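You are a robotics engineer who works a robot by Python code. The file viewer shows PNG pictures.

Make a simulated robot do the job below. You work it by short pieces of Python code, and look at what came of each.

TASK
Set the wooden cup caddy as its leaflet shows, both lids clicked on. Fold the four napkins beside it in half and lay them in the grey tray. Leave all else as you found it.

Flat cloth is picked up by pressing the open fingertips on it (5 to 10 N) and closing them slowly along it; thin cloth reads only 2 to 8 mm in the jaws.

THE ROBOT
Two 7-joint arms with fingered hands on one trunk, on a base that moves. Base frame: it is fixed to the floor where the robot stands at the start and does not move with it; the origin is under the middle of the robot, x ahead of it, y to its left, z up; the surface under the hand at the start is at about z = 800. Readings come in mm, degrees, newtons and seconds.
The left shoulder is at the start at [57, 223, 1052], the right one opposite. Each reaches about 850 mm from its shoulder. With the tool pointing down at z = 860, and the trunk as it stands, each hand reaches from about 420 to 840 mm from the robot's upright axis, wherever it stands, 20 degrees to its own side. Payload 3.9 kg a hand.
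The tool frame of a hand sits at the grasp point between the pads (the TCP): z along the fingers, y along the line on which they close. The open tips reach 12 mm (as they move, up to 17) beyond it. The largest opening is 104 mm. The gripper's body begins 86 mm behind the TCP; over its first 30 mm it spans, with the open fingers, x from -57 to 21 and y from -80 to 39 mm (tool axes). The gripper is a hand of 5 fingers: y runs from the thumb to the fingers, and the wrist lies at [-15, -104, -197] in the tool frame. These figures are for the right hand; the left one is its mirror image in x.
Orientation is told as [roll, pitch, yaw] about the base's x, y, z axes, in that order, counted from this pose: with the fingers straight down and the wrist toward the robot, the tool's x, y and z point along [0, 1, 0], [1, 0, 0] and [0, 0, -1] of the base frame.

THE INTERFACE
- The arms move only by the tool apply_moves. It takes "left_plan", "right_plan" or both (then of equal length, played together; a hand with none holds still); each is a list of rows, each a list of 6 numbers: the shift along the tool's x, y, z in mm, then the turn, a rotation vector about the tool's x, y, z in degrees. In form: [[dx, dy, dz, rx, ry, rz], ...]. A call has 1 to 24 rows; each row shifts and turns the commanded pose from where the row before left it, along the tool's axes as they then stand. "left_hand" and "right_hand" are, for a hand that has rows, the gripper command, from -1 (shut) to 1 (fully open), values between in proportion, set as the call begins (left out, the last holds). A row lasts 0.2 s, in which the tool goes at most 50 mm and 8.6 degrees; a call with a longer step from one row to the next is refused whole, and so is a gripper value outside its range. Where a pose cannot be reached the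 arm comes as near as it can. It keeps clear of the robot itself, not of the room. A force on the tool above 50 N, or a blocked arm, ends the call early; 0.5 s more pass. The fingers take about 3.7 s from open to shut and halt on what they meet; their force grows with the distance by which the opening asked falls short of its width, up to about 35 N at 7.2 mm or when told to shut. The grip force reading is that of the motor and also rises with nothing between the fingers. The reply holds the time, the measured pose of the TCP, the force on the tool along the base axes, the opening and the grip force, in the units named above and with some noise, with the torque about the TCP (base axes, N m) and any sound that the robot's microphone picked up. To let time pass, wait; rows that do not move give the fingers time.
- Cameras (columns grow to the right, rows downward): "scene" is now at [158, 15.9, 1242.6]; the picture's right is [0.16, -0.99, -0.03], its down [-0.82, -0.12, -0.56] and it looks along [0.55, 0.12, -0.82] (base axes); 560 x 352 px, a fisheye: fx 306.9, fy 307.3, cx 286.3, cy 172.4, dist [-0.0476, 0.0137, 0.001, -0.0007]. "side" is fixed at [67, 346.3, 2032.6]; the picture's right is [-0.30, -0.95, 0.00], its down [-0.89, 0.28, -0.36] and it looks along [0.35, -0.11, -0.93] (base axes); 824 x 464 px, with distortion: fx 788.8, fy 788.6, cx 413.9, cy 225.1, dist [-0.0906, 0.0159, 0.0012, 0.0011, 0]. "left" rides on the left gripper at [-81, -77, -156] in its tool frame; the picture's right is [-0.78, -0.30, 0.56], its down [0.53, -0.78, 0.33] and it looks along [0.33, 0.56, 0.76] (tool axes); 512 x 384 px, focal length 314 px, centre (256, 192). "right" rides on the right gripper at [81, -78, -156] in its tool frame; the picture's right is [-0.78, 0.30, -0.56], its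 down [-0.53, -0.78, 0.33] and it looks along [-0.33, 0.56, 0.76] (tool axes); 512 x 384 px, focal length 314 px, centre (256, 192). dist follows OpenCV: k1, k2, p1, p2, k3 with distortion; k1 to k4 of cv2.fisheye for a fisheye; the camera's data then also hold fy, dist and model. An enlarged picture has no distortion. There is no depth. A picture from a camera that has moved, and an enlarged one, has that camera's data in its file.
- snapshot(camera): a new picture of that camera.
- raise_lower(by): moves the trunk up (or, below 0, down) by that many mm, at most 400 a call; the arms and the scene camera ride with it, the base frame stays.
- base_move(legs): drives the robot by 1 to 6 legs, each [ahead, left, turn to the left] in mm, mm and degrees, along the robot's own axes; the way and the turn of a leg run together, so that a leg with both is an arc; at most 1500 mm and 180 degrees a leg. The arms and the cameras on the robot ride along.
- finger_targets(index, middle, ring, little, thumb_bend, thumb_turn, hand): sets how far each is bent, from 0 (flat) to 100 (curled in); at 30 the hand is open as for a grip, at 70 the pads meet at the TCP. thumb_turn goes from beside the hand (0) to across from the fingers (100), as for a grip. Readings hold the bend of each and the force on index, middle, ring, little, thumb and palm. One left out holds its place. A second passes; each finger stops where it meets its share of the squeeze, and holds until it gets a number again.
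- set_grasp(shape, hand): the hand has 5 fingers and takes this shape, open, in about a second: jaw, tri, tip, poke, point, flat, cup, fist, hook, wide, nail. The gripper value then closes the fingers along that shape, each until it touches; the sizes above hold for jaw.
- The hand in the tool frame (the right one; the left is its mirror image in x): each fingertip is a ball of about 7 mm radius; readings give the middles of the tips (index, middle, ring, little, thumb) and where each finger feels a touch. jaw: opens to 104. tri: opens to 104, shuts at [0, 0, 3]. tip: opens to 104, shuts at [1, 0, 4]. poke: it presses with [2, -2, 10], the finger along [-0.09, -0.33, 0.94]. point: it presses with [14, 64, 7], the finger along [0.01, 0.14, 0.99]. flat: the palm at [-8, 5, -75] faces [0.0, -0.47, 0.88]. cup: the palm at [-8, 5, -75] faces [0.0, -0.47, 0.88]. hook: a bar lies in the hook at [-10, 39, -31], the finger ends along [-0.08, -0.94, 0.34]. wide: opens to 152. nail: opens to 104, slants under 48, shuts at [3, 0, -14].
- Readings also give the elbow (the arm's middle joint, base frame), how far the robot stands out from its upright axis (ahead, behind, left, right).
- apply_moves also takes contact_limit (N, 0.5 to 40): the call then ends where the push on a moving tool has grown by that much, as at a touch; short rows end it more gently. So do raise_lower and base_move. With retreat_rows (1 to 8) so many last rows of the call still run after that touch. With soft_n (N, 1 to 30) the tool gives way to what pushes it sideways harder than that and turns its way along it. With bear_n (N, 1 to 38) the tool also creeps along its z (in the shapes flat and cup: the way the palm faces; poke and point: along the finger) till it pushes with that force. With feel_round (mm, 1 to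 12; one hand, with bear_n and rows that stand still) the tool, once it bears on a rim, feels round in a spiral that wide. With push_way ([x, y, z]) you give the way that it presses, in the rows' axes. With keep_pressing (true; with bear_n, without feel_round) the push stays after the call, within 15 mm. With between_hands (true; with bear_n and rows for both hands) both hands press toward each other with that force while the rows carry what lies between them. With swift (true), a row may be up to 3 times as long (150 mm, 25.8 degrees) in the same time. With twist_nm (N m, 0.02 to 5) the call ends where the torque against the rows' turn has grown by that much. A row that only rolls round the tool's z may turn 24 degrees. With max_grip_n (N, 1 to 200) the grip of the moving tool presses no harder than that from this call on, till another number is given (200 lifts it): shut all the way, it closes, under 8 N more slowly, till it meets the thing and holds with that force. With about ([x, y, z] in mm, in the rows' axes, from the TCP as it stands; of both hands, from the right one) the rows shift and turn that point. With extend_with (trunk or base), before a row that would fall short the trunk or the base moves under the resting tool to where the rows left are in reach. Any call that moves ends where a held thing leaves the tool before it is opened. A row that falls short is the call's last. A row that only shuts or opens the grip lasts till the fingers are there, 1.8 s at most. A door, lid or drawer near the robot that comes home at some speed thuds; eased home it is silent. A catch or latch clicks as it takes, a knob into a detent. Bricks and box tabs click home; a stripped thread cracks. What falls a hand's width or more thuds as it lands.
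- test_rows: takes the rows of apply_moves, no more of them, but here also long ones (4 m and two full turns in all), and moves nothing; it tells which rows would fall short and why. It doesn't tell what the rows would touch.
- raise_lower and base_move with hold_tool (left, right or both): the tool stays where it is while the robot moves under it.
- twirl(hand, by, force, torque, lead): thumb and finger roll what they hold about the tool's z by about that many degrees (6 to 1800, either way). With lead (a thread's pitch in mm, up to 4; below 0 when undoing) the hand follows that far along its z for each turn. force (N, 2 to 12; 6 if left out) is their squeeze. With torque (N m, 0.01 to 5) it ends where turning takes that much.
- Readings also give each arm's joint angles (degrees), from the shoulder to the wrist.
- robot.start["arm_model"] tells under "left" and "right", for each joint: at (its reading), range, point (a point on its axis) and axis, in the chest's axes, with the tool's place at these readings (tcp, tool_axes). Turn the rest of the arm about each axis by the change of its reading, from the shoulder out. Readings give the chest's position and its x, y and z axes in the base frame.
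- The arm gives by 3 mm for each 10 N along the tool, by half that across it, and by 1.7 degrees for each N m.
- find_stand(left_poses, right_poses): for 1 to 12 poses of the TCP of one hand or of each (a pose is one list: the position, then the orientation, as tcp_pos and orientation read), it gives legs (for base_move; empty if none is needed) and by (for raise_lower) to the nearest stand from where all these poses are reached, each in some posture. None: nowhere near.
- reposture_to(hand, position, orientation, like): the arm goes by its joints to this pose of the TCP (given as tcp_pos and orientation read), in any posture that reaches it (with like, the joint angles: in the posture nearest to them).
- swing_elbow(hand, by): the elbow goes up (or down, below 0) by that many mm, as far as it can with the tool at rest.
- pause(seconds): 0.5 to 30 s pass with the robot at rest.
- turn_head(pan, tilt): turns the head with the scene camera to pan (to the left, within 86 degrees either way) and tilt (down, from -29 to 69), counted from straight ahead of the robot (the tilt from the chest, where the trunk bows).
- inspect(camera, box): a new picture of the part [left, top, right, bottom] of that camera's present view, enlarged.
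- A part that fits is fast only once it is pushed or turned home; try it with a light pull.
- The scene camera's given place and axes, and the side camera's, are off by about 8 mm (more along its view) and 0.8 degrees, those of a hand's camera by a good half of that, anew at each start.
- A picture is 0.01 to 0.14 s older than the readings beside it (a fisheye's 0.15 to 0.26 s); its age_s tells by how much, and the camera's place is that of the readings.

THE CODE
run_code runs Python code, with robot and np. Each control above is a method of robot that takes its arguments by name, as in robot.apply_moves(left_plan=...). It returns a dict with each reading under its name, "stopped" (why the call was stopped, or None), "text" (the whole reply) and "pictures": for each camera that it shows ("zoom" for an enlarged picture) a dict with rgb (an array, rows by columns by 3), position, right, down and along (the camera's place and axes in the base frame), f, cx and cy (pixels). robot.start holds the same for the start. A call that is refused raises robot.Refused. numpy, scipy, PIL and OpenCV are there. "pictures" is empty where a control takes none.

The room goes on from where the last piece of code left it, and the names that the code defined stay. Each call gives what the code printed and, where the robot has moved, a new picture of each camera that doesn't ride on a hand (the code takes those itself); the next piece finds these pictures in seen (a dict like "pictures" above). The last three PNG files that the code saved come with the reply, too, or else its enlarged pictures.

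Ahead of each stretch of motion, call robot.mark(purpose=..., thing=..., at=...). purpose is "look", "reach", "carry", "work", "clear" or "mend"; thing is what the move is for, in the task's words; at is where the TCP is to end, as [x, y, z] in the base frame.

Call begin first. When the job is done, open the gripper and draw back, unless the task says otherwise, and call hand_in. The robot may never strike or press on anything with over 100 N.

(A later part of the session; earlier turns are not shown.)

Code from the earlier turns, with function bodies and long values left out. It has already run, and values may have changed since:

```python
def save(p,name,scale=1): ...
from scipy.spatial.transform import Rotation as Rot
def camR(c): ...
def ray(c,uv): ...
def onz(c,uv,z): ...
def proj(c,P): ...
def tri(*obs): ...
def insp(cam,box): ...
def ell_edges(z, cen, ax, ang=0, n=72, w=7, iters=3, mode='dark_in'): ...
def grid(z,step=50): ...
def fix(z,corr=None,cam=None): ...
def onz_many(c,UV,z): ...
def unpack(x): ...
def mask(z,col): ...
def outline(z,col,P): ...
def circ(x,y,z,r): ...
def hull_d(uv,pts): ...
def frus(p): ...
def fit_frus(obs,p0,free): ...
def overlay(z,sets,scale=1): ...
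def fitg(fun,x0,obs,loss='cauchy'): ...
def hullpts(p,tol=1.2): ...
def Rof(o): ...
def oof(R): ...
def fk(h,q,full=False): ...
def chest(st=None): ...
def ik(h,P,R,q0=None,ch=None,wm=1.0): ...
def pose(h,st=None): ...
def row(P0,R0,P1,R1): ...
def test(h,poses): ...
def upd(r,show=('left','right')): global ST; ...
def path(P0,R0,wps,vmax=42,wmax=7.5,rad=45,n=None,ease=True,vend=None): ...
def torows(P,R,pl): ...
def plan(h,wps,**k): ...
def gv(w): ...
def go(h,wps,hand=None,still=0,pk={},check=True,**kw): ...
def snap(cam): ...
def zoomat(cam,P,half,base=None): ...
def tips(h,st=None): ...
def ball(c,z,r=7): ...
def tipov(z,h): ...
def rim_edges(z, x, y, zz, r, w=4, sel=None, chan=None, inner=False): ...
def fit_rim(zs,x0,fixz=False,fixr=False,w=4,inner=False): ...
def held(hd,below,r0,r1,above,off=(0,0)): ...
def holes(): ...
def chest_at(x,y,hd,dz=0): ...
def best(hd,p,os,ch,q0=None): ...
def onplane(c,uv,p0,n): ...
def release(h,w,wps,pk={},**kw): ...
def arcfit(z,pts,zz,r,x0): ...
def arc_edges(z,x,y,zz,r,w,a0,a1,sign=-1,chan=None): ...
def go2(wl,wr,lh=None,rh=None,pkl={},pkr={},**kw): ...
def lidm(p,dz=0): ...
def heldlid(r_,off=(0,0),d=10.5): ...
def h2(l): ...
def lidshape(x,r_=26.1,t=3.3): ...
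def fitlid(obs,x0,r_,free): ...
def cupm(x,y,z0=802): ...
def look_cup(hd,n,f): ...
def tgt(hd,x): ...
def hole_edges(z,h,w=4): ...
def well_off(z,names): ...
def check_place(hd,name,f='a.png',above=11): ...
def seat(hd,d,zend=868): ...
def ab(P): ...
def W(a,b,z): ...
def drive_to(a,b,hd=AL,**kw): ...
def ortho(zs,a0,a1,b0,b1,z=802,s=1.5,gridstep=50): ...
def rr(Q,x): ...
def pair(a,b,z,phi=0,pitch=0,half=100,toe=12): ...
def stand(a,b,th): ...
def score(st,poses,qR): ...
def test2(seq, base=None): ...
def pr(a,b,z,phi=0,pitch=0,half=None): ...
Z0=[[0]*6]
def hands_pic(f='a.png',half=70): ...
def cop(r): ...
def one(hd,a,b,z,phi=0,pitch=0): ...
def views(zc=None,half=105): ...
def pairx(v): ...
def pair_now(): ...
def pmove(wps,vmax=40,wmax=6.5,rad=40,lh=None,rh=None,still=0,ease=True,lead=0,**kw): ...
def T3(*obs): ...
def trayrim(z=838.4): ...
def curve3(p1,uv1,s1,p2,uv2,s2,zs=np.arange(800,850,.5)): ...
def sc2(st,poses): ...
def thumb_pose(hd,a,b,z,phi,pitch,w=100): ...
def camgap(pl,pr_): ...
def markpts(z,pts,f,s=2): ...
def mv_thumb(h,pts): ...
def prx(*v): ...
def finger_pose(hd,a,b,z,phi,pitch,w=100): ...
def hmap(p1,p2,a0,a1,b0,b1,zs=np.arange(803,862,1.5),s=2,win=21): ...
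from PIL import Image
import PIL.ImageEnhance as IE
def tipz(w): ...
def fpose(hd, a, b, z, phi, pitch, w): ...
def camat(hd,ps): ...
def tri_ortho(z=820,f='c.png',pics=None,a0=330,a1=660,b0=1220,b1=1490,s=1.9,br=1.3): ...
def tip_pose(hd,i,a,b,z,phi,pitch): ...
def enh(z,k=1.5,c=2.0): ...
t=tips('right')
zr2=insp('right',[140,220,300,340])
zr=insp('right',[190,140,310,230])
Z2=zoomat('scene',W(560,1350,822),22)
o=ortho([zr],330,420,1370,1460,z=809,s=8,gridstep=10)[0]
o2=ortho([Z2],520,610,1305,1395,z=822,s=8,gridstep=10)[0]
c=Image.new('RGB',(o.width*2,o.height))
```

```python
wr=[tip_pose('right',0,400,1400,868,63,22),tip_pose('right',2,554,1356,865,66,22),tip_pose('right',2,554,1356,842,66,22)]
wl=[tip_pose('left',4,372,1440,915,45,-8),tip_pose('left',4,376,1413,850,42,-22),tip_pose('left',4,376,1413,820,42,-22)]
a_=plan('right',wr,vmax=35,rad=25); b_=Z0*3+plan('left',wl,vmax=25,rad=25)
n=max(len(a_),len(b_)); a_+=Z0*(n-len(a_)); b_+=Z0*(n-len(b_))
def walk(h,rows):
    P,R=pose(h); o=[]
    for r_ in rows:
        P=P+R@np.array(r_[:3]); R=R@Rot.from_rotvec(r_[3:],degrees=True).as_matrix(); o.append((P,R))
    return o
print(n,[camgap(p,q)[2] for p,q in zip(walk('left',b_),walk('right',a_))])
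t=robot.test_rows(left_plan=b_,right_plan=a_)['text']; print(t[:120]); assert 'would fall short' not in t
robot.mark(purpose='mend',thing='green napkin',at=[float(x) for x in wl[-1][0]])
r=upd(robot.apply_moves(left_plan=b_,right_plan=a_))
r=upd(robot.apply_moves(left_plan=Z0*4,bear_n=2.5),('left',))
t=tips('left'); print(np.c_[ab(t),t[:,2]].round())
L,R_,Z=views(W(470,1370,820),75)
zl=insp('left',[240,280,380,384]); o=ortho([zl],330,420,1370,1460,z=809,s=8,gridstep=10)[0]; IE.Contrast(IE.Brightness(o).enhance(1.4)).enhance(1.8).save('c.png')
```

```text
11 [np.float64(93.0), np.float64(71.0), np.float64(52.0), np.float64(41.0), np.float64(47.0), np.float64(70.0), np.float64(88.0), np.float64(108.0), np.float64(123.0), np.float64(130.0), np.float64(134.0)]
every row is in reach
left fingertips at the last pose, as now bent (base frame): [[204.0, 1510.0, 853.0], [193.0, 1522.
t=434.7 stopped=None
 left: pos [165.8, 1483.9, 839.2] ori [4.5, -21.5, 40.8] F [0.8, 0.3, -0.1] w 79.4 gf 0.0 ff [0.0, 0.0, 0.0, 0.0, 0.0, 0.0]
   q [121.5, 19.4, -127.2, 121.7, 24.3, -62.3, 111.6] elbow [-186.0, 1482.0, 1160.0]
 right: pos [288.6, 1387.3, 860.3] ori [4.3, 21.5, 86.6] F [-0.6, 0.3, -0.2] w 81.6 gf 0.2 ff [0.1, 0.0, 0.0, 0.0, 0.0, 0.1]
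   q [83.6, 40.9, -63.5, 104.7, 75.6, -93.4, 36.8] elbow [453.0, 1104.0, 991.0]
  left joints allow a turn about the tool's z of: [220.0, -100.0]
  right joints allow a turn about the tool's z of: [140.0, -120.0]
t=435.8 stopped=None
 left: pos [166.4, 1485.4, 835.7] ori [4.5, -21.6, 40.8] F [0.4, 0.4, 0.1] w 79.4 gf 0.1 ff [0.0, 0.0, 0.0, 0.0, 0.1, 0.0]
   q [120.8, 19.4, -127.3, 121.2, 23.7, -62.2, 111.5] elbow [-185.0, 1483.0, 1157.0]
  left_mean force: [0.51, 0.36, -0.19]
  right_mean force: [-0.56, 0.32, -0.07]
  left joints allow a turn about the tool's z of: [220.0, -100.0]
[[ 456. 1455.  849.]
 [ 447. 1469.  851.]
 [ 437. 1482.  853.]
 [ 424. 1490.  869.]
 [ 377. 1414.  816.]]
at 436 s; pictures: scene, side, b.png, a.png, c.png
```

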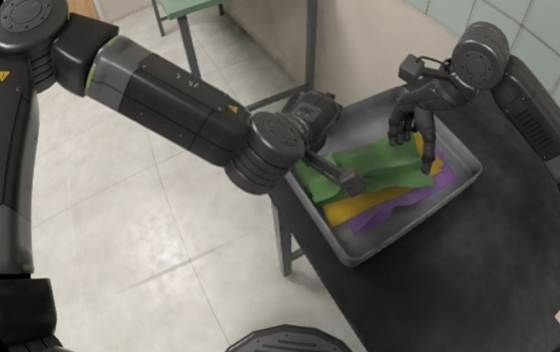

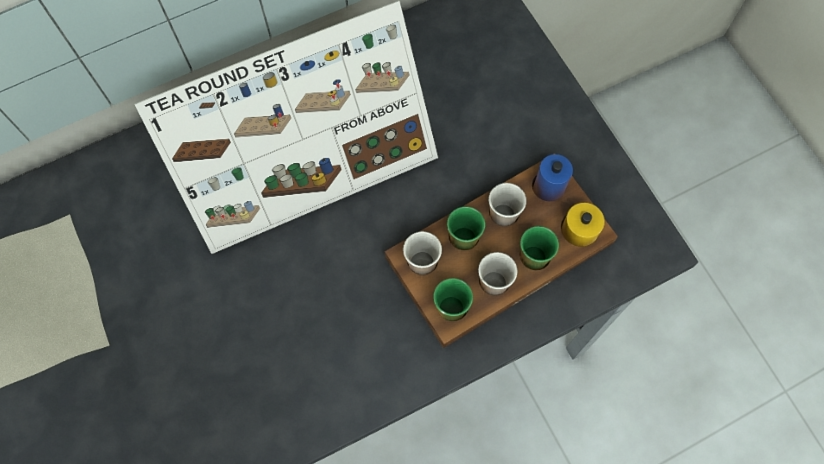

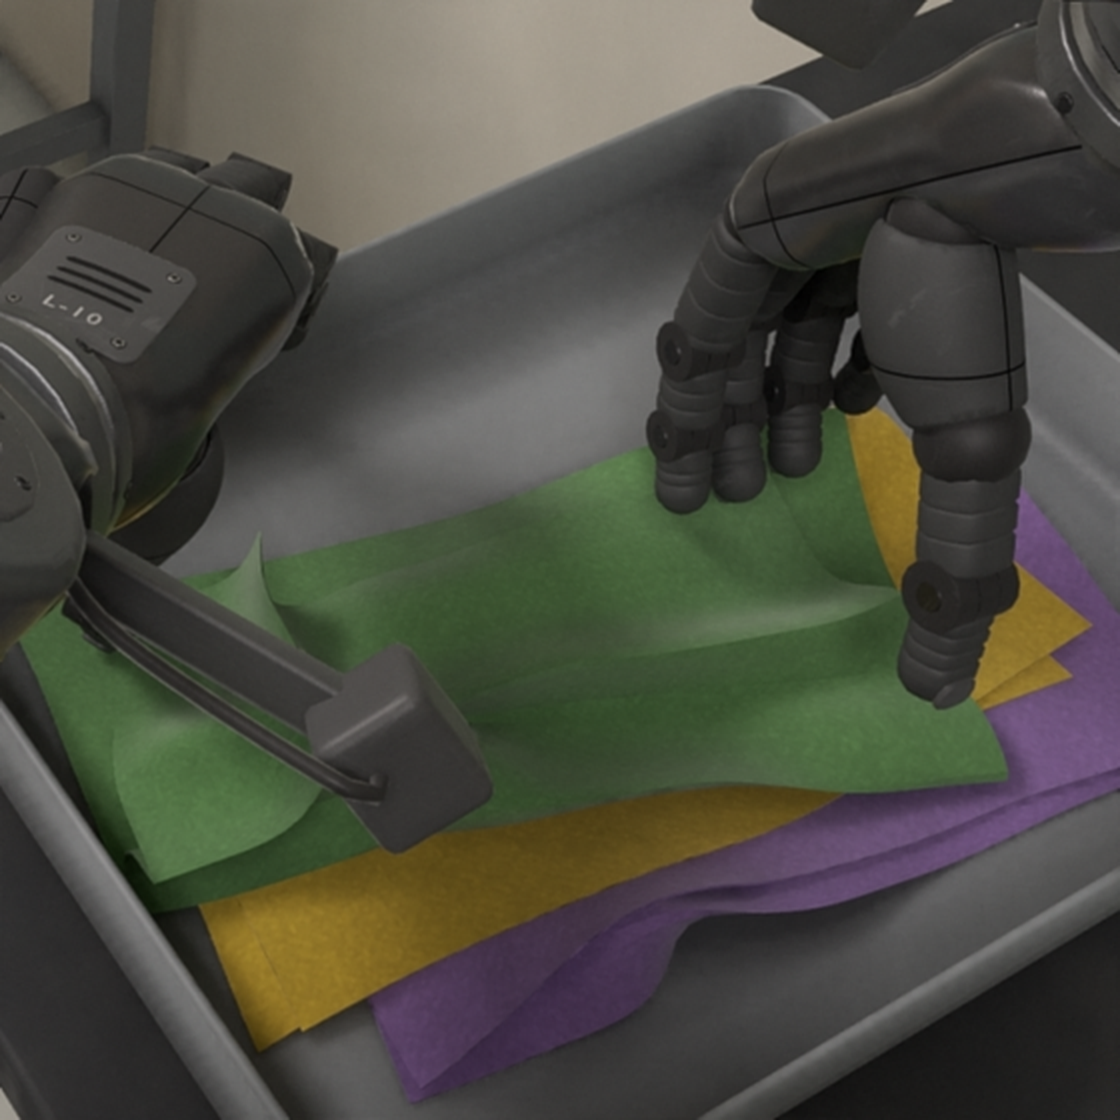

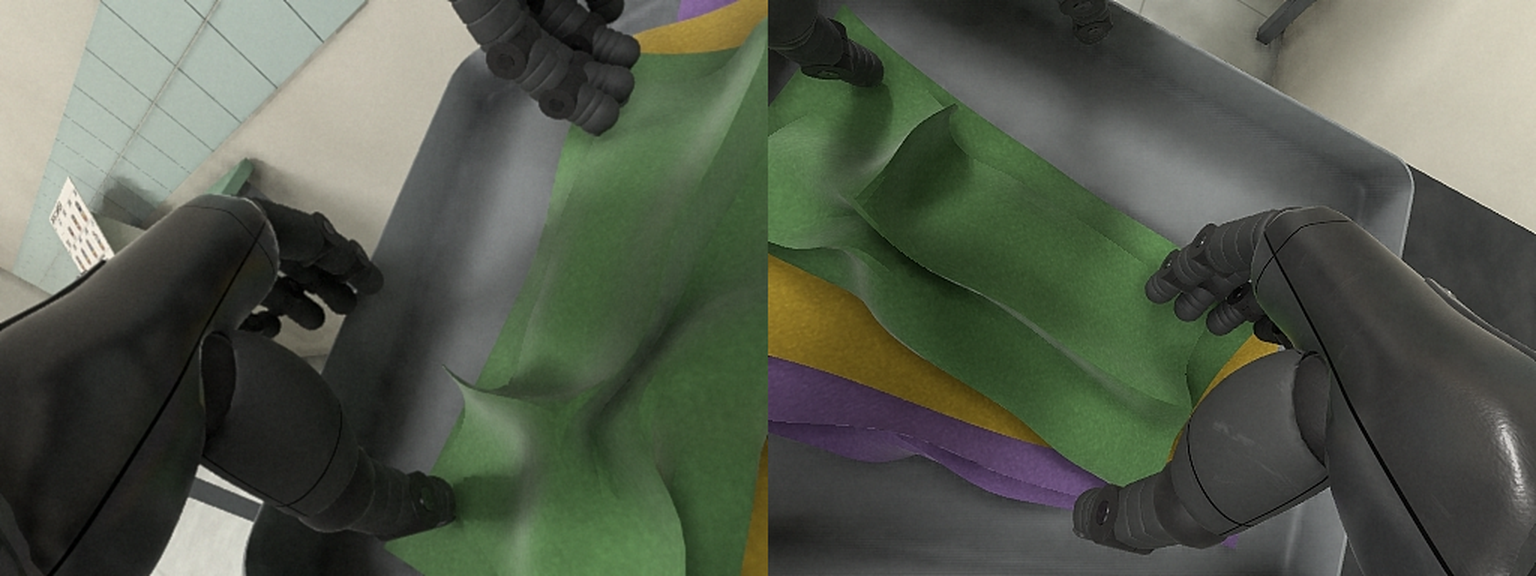

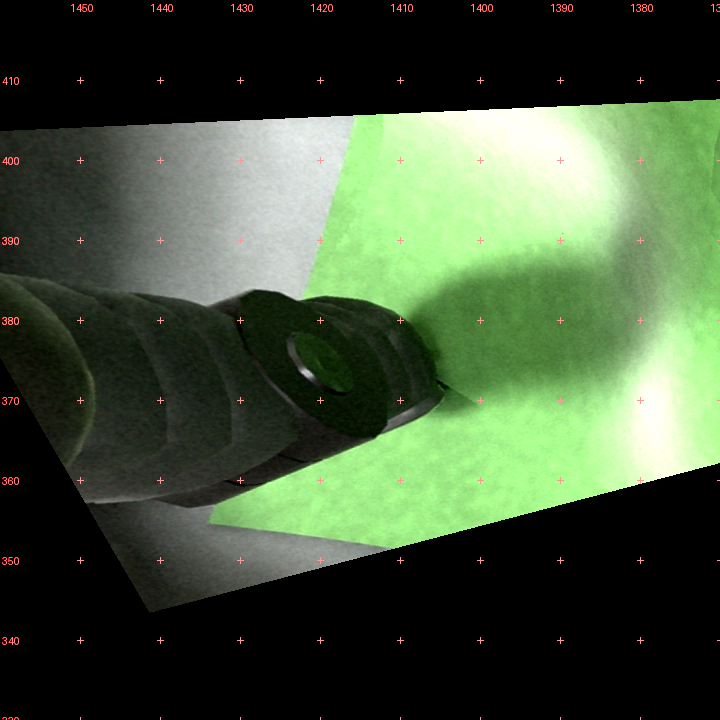

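```python
robot.mark(purpose='mend',thing='green napkin',at=[float(x) for x in tip_pose('left',4,366,1425,812,42,-22)[0]])
r=go('left',[tip_pose('left',4,384,1409,816,42,-22),tip_pose('left',4,384,1409,812.5,42,-22)],pk=dict(vmax=5,rad=2))
t=tips('left'); print(np.c_[ab(t),t[:,2]].round()[4])
r=go('left',[tip_pose('left',4,366,1425,811.5,42,-22)],pk=dict(vmax=4),bear_n=2,keep_pressing=True)
t=tips('left'); print(np.c_[ab(t),t[:,2]].round()[4])
L,R_,Z=views(W(470,1370,820),75)
zl=insp('left',[230,230,435,384]); zr=insp('right',[0,0,160,120])
o=ortho([zl],330,440,1360,1460,z=809,s=7,gridstep=10)[0]; o2=ortho([zr],330,440,1360,1460,z=809,s=7,gridstep=10)[0]
c=Image.new('RGB',(o.width*2,o.height)); c.paste(o,(0,0)); c.paste(o2,(o.width,0)); IE.Contrast(IE.Brightness(c).enhance(1.2)).enhance(1.6).save('c.png')
```

```text
t=437.1 stopped=None
 left: pos [174.1, 1481.6, 834.4] ori [4.1, -21.5, 41.0] F [-0.7, 0.0, 4.6] w 78.0 gf 0.1 ff [0.0, 0.0, 0.0, 0.0, 0.0, 0.0]
   q [120.0, 18.3, -126.4, 120.2, 24.2, -62.5, 111.5] elbow [-179.0, 1483.0, 1153.0]
  left joints allow a turn about the tool's z of: [220.0, -100.0]
[ 383. 1409.  814.]
t=439.3 stopped=None
 left: pos [154.7, 1493.0, 834.3] ori [3.9, -21.6, 41.2] F [2.4, -0.6, 3.1] w 79.7 gf 0.0 ff [0.0, 0.0, 0.1, 0.0, 0.0, 0.0]
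   q [120.2, 22.6, -127.5, 122.2, 22.0, -61.3, 110.7] elbow [-203.0, 1487.0, 1151.0]
  left_still pressing with: 2
  left joints allow a turn about the tool's z of: [240.0, -100.0]
[ 366. 1424.  814.]
at 439 s; pictures: scene, side, b.png, a.png, c.png
```

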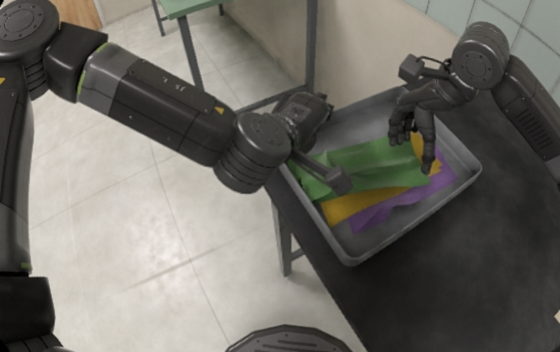

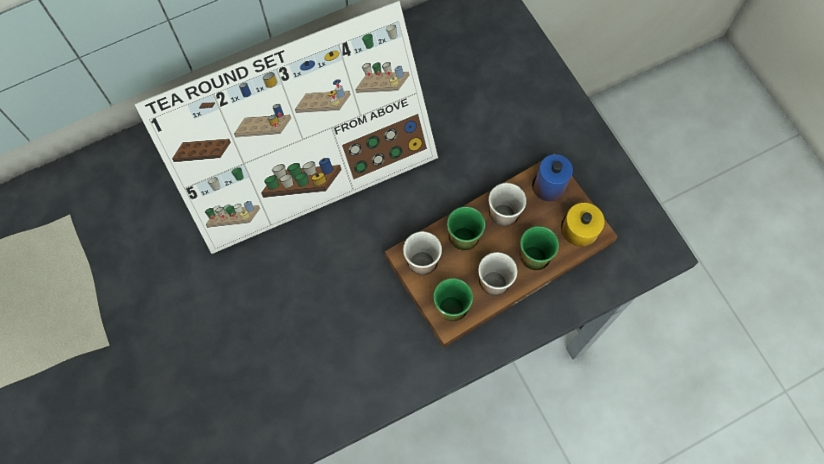

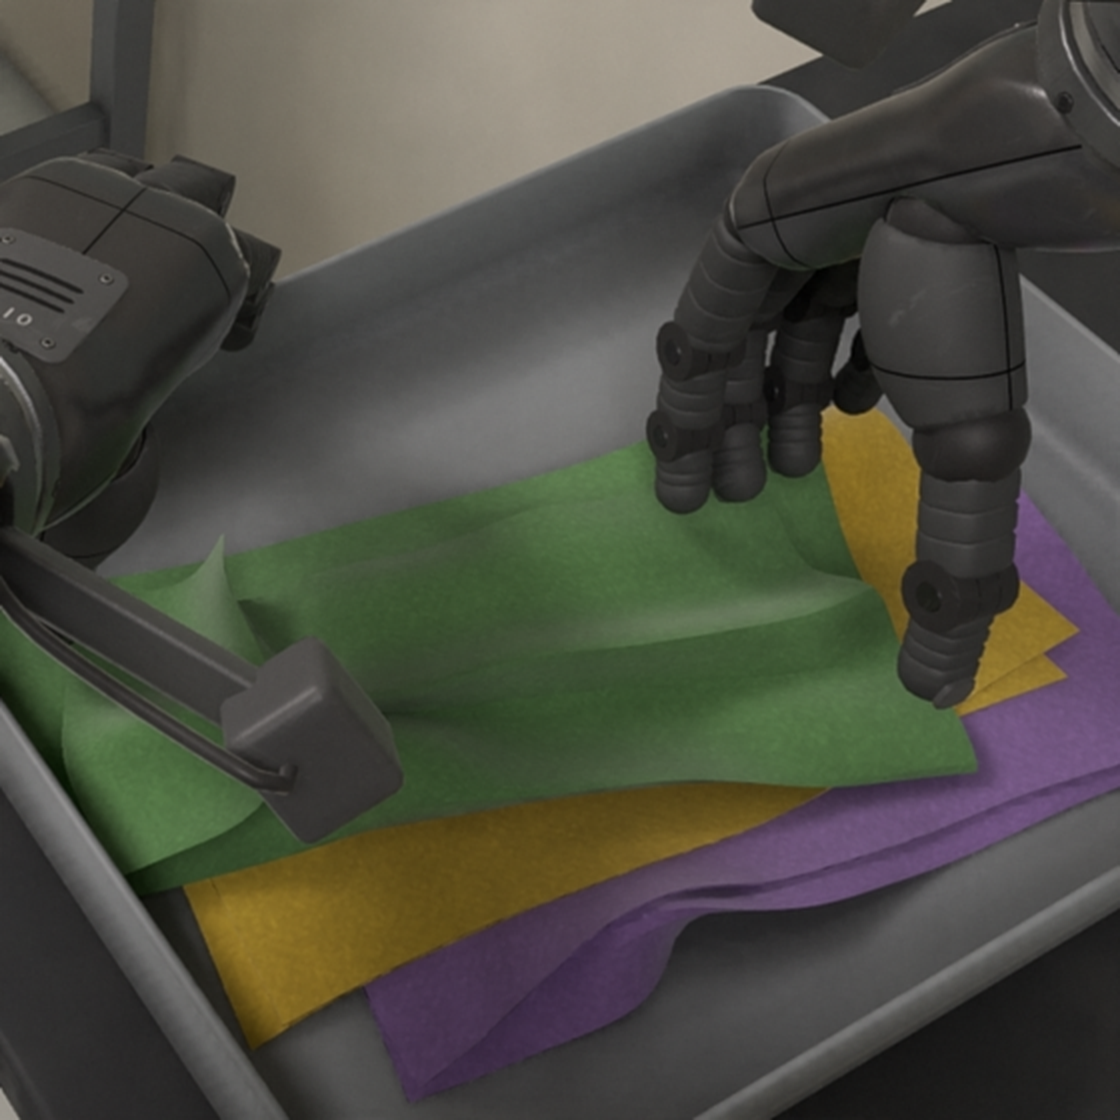

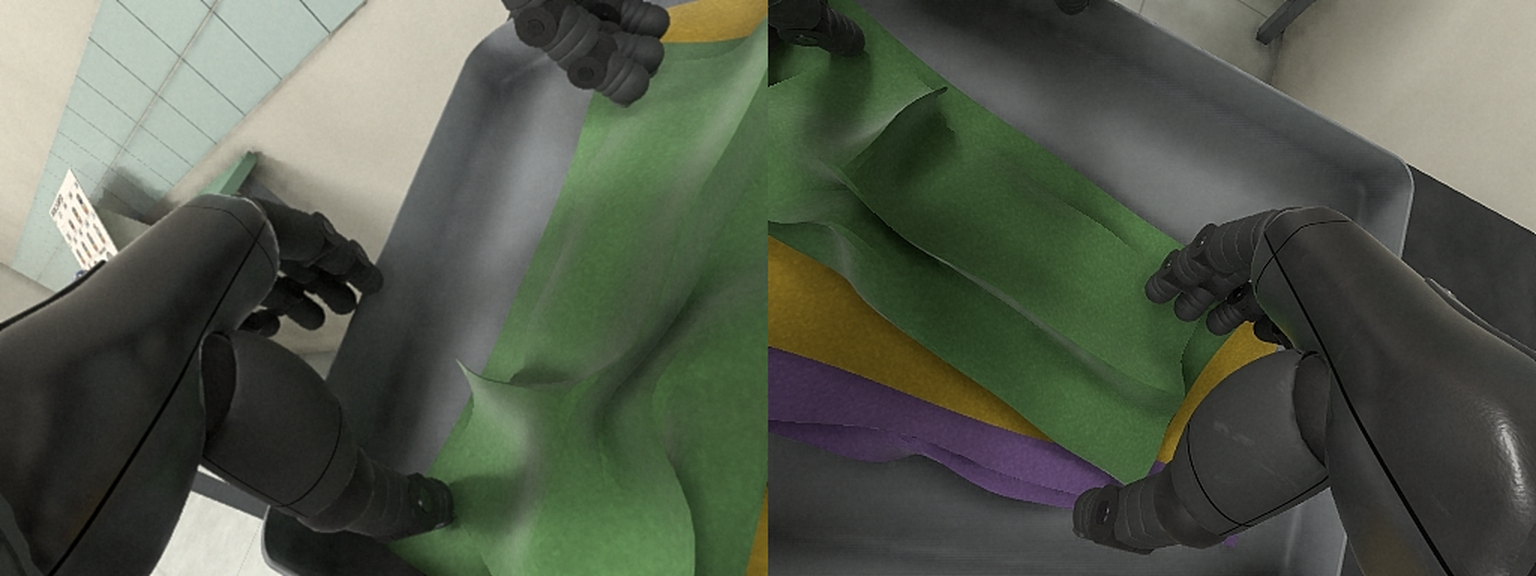

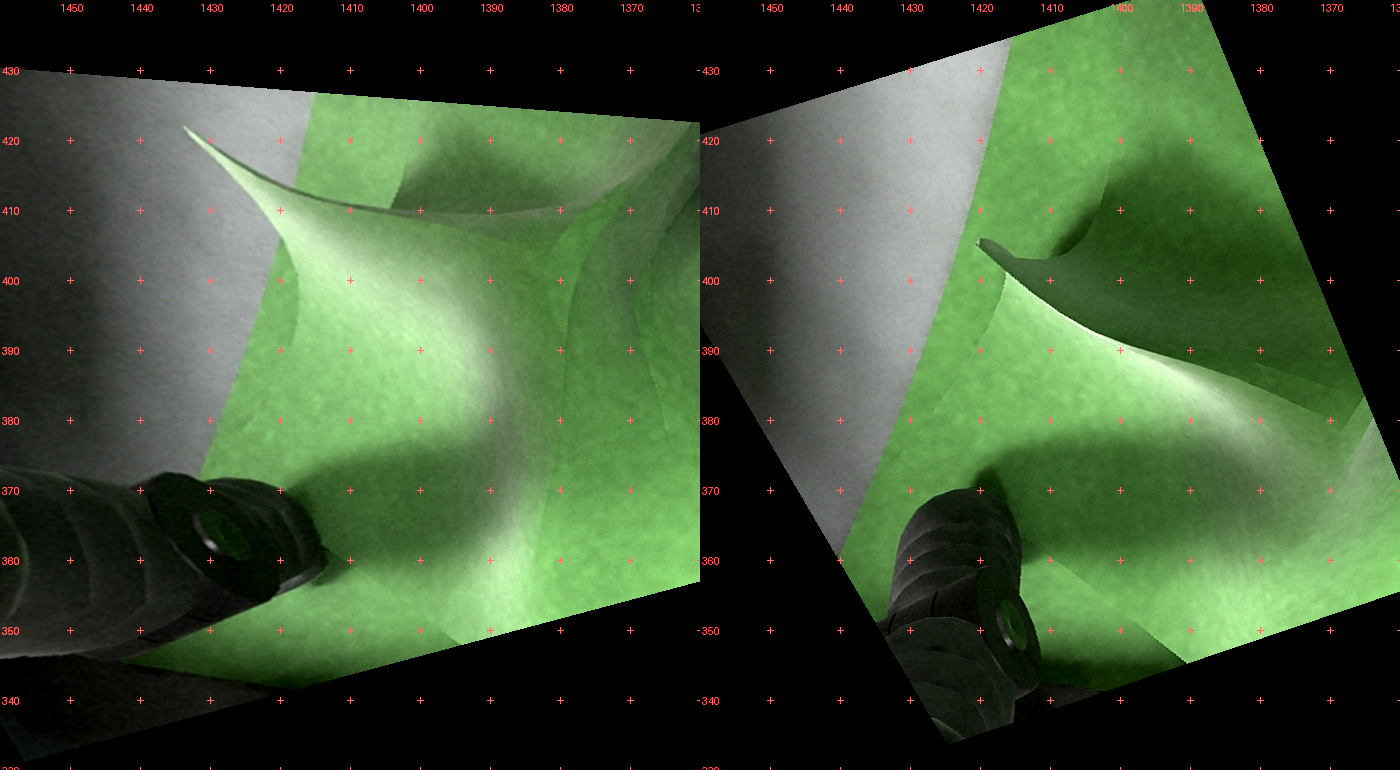

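```python
robot.mark(purpose='mend',thing='green napkin',at=[float(x) for x in tip_pose('right',2,566,1360,824,66,22)[0]])
r=go('right',[tip_pose('right',2,545,1356,836,66,22),tip_pose('right',2,545,1356,824,66,22)],pk=dict(vmax=8,rad=4))
r=go('right',[tip_pose('right',2,566,1360,824,66,22)],pk=dict(vmax=4))
t=tips('right'); print(np.c_[ab(t),t[:,2]].round())
L,R_,Z=views(W(480,1370,820),70); tri_ortho(820)
```

```text
t=441.0 stopped=None
 right: pos [278.5, 1386.5, 843.7] ori [3.8, 21.6, 86.4] F [-0.6, 0.3, 0.2] w 81.6 gf 0.0 ff [0.1, 0.0, 0.1, 0.1, 0.0, 0.1]
   q [81.9, 40.2, -64.7, 105.9, 73.5, -92.5, 38.4] elbow [450.0, 1106.9, 982.0]
  left_still pressing with: 2
  right joints allow a turn about the tool's z of: [150.0, -120.0]
t=443.0 stopped=None
 right: pos [299.2, 1394.1, 843.2] ori [4.1, 22.2, 86.6] F [-0.6, 0.0, 0.2] w 81.1 gf 0.1 ff [0.0, 0.0, 0.1, 0.0, 0.1, 0.0]
   q [82.1, 40.6, -64.2, 101.7, 74.3, -92.0, 34.0] elbow [451.0, 1105.0, 984.0]
  left_still pressing with: 2
  right joints allow a turn about the tool's z of: [140.0, -110.0]
[[ 533. 1366.  822.]
 [ 550. 1361.  821.]
 [ 566. 1360.  823.]
 [ 584. 1362.  836.]
 [ 519. 1280.  859.]]
at 443 s; pictures: scene, side, b.png, a.png, c.png
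```

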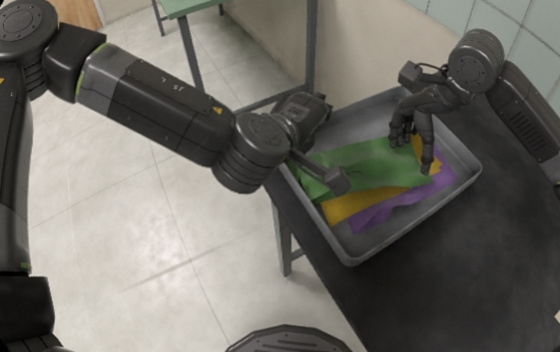

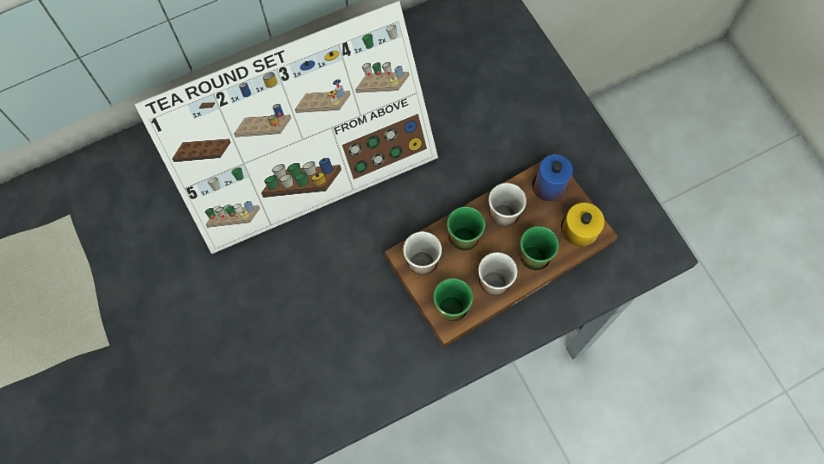

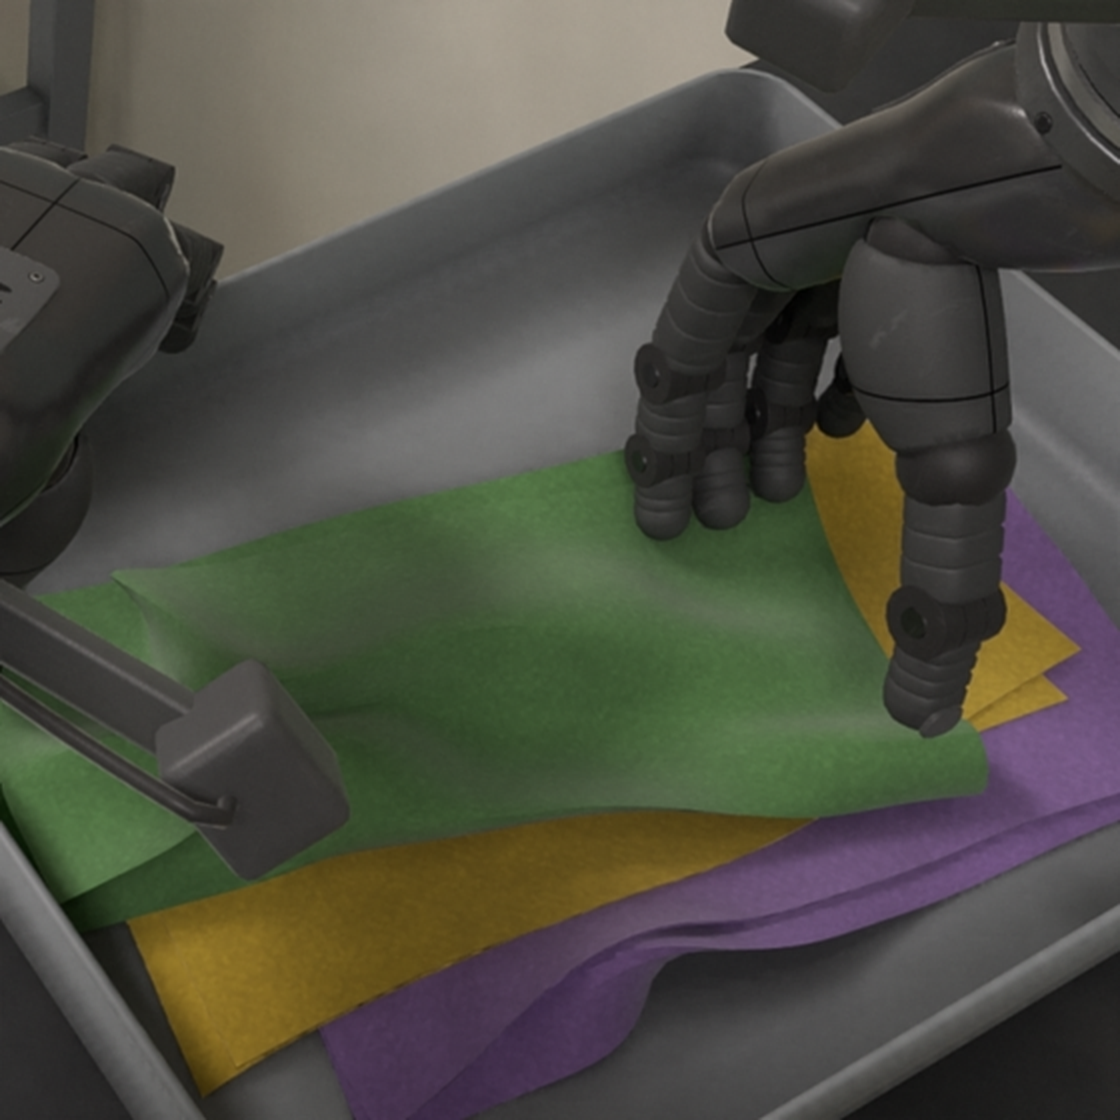

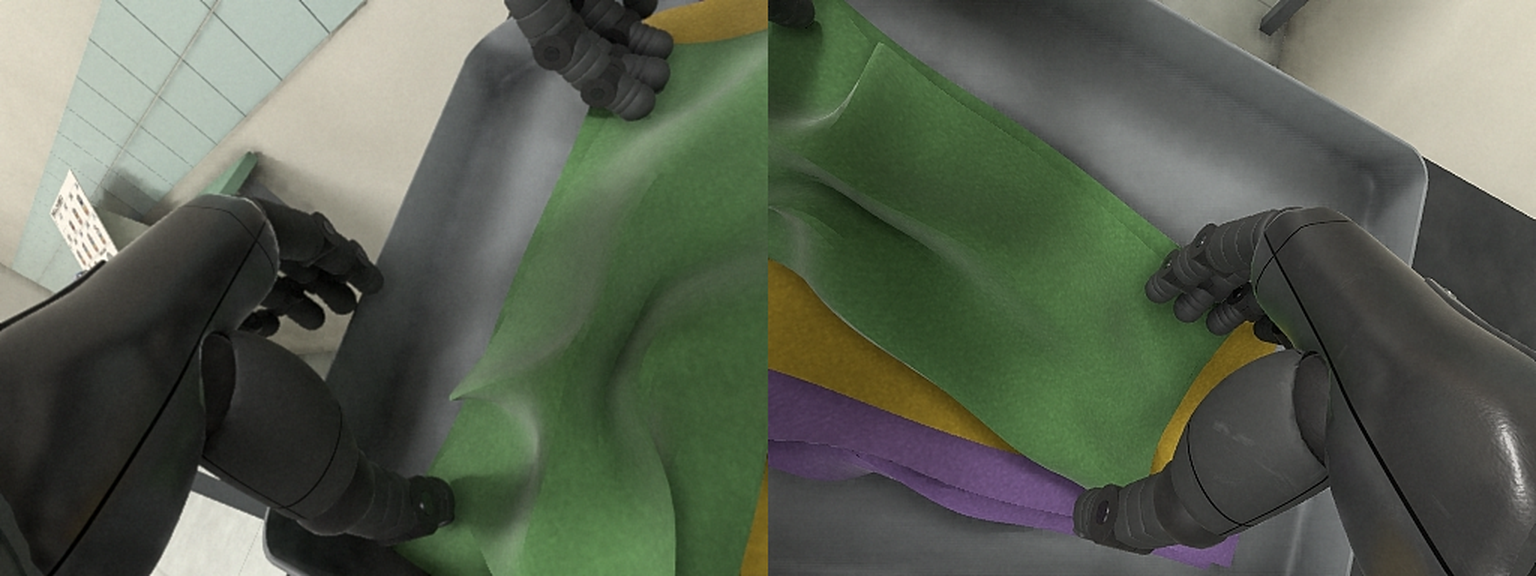

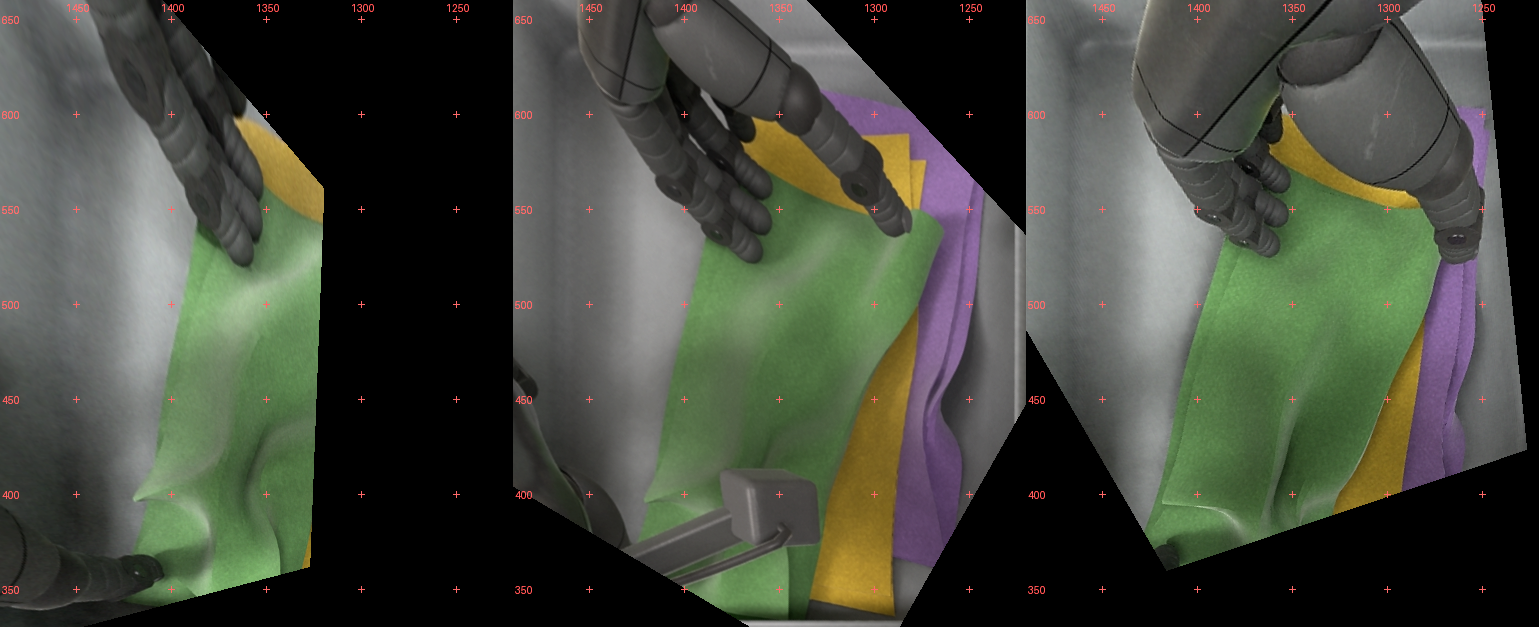

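```python
robot.mark(purpose='mend',thing='green napkin',at=[float(x) for x in pose('right')[0]-[0,0,5]])
r=upd(robot.apply_moves(right_plan=Z0*5,bear_n=5,keep_pressing=True),('right',))
t=tips('right'); print(np.c_[ab(t),t[:,2]].round())
n=10; ps=[]
for i in range(n):
    s=(i+1)/n; u=np.clip((s-0.2)/0.8,0,1); ps.append(tip_pose('left',4,366-17*u,1424+10*u,813,42+40*s,-22-2*s))
rows=torows(*pose('left'),ps); print(robot.test_rows(left_plan=rows)['text'][:100],[camgap(p,pose('right'))[2] for p in ps])
robot.mark(purpose='mend',thing='green napkin',at=[float(x) for x in ps[-1][0]])
r=upd(robot.apply_moves(left_plan=rows,bear_n=1.5),('left',))
t=tips('left'); print(np.c_[ab(t),t[:,2]].round()[4])
L,R_,Z=views(W(480,1370,820),70)
zl=insp('left',[230,200,475,384]); zr=insp('right',[0,0,160,120])
o=ortho([zl],330,440,1360,1460,z=809,s=7,gridstep=10)[0]; o2=ortho([zr],330,440,1360,1460,z=809,s=7,gridstep=10)[0]
c=Image.new('RGB',(o.width*2,o.height)); c.paste(o,(0,0)); c.paste(o2,(o.width,0)); IE.Contrast(IE.Brightness(c).enhance(1.4)).enhance(1.4).save('c.png')
```

```text
t=444.7 stopped=None
 right: pos [299.1, 1391.7, 838.6] ori [4.1, 21.7, 86.6] F [-1.1, -1.0, 4.0] w 79.2 gf 0.0 ff [0.1, 0.1, 0.0, 0.0, 0.1, 0.0]
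   q [81.3, 41.3, -64.2, 102.6, 73.7, -91.1, 34.2] elbow [452.0, 1100.0, 981.0]
  left_mean force: [0.87, 0.42, 2.85]
  left_still pressing with: 2
  right_mean force: [-0.89, -0.44, 2.43]
  right_still pressing with: 5
  right joints allow a turn about the tool's z of: [140.0, -110.0]
[[ 533. 1364.  818.]
 [ 549. 1358.  818.]
 [ 565. 1358.  819.]
 [ 584. 1360.  832.]
 [ 519. 1277.  854.]]
every row is in reach
left fingertips at the last pose, as now bent (base frame): [[125.0, 1558.0, 8 [np.float64(133.0), np.float64(127.0), np.float64(122.0), np.float64(117.0), np.float64(112.0), np.float64(107.0), np.float64(103.0), np.float64(99.0), np.float64(95.0), np.float64(92.0)]
t=447.2 stopped=None
 left: pos [111.1, 1513.3, 835.9] ori [4.2, -23.6, 80.9] F [0.8, 0.6, 0.2] w 80.9 gf 0.2 ff [0.1, 0.1, 0.1, 0.0, 0.0, 0.0]
   q [113.0, 13.0, -118.4, 116.3, 42.2, -99.8, 126.0] elbow [-144.0, 1483.0, 1119.0]
  right_still pressing with: 5
  left joints allow a turn about the tool's z of: [90.0, -60.0]
[ 349. 1433.  814.]
at 447 s; pictures: scene, side, b.png, a.png, c.png
```

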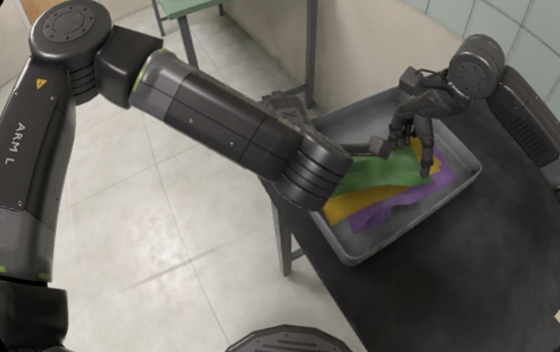

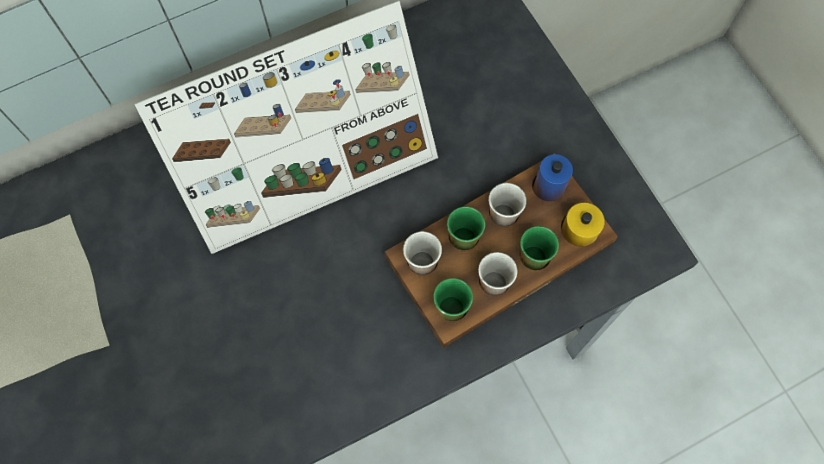

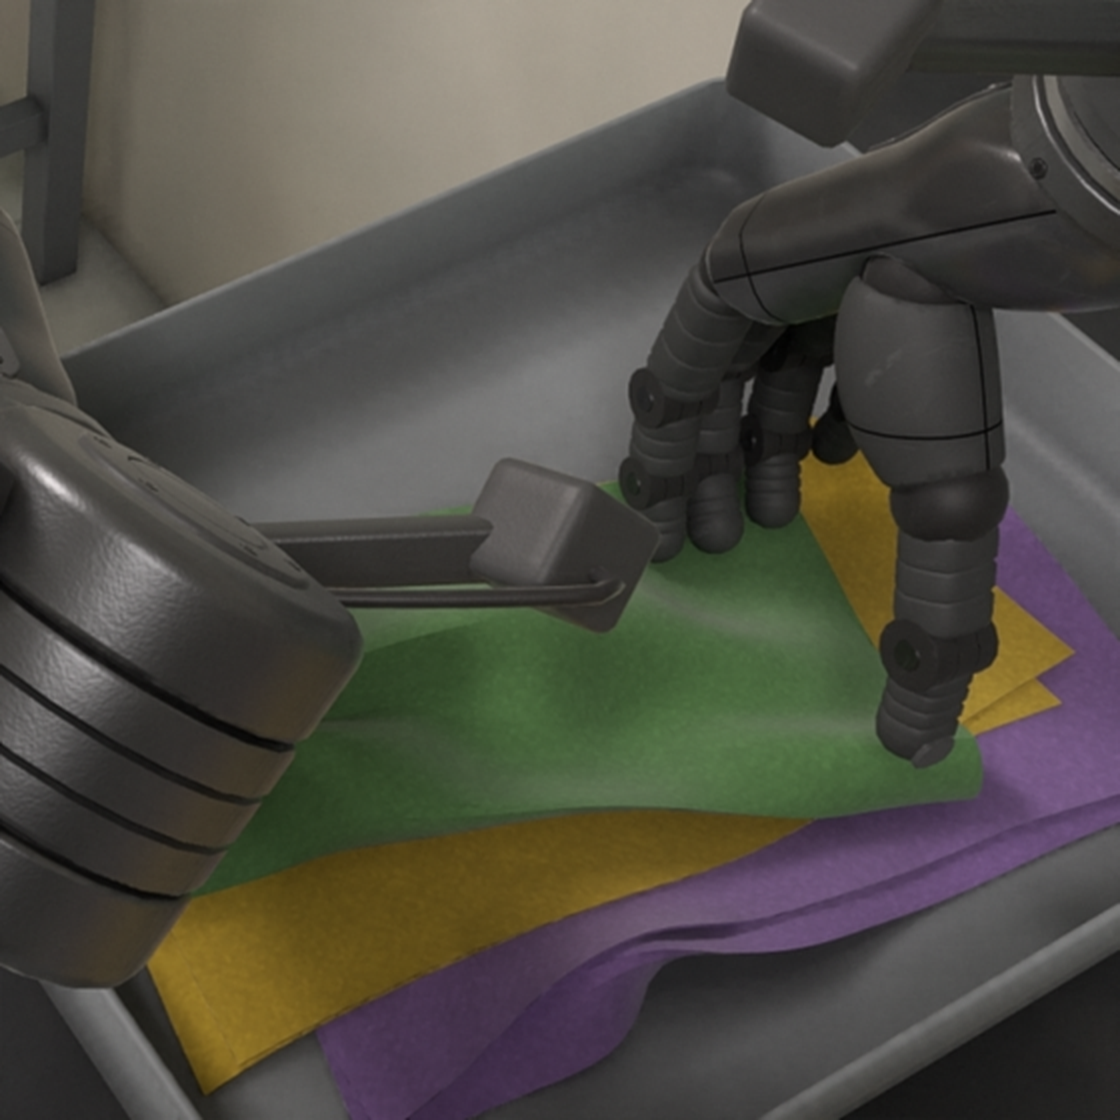

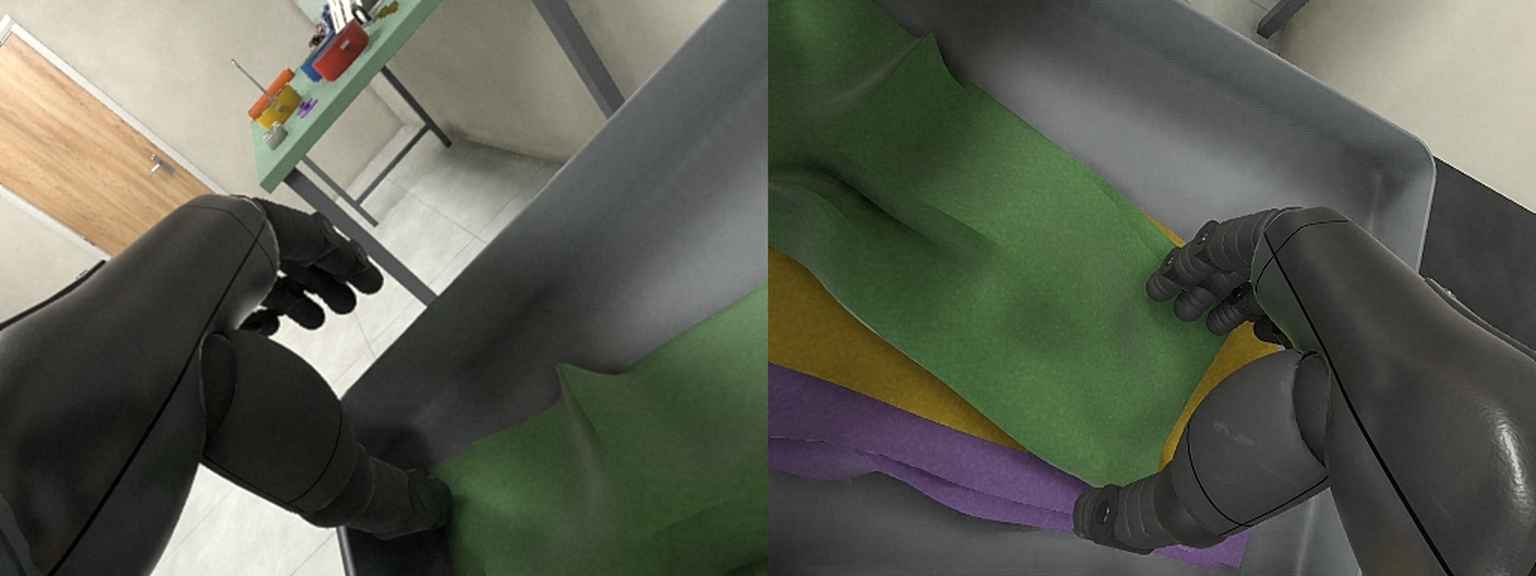

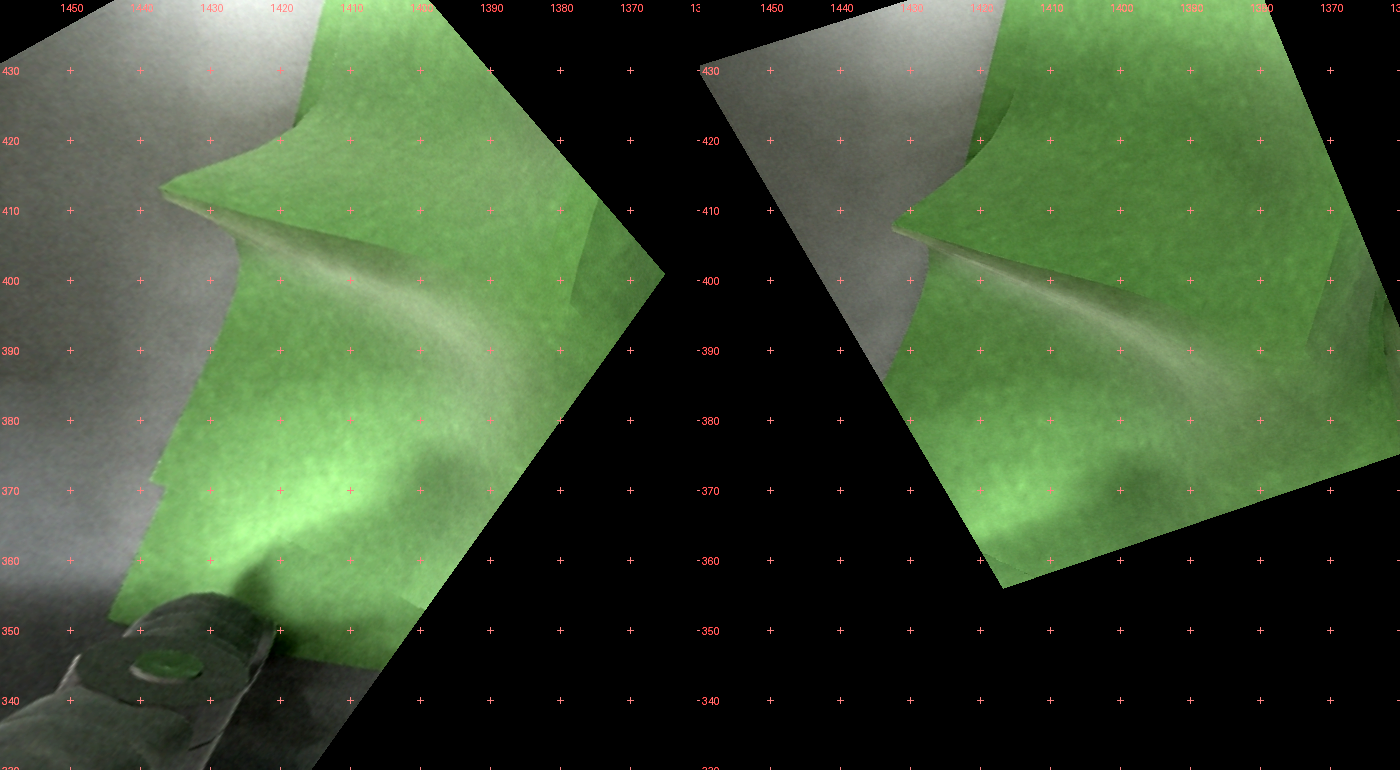

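```python
robot.mark(purpose='mend',thing='green napkin',at=[float(x) for x in tip_pose('left',4,363,1427,812,82,-24)[0]])
r=go('left',[tip_pose('left',4,354,1432,826,82,-24),tip_pose('left',4,382,1421,826,82,-24),tip_pose('left',4,382,1421,812.5,82,-24)],pk=dict(vmax=10,rad=6))
t=tips('left'); print(np.c_[ab(t),t[:,2]].round()[4])
r=go('left',[tip_pose('left',4,363,1426,812.2,82,-24)],pk=dict(vmax=4))
t=tips('left'); print(np.c_[ab(t),t[:,2]].round()[4])
zl=insp('left',[230,200,475,384]); zr=insp('right',[0,0,160,120])
o=ortho([zl],330,440,1360,1460,z=809,s=7,gridstep=10)[0]; o2=ortho([zr],330,440,1360,1460,z=809,s=7,gridstep=10)[0]
c=Image.new('RGB',(o.width*2,o.height)); c.paste(o,(0,0)); c.paste(o2,(o.width,0)); IE.Contrast(IE.Brightness(c).enhance(1.4)).enhance(1.4).save('c.png')
```

```text
t=449.5 stopped=None
 left: pos [146.1, 1506.9, 836.1] ori [4.7, -23.5, 80.6] F [0.4, -0.2, 6.2] w 80.4 gf 0.0 ff [0.0, 0.1, 0.1, 0.0, 0.0, 0.0]
   q [111.5, 7.6, -116.6, 109.5, 44.0, -99.5, 124.0] elbow [-114.0, 1473.0, 1114.0]
  right_still pressing with: 5
  left joints allow a turn about the tool's z of: [90.0, -60.0]
[ 382. 1420.  815.]
t=451.7 stopped=None
 left: pos [128.0, 1509.6, 835.6] ori [4.0, -23.5, 81.1] F [4.7, 1.2, 10.2] w 81.1 gf 0.0 ff [0.0, 0.1, 0.0, 0.0, 0.0, 0.0]
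   q [111.7, 10.7, -117.1, 113.2, 42.7, -100.0, 125.2] elbow [-131.0, 1480.0, 1114.0]
  right_still pressing with: 5
  left joints allow a turn about the tool's z of: [90.0, -60.0]
[ 367. 1428.  814.]
at 452 s; pictures: scene, side, c.png
```

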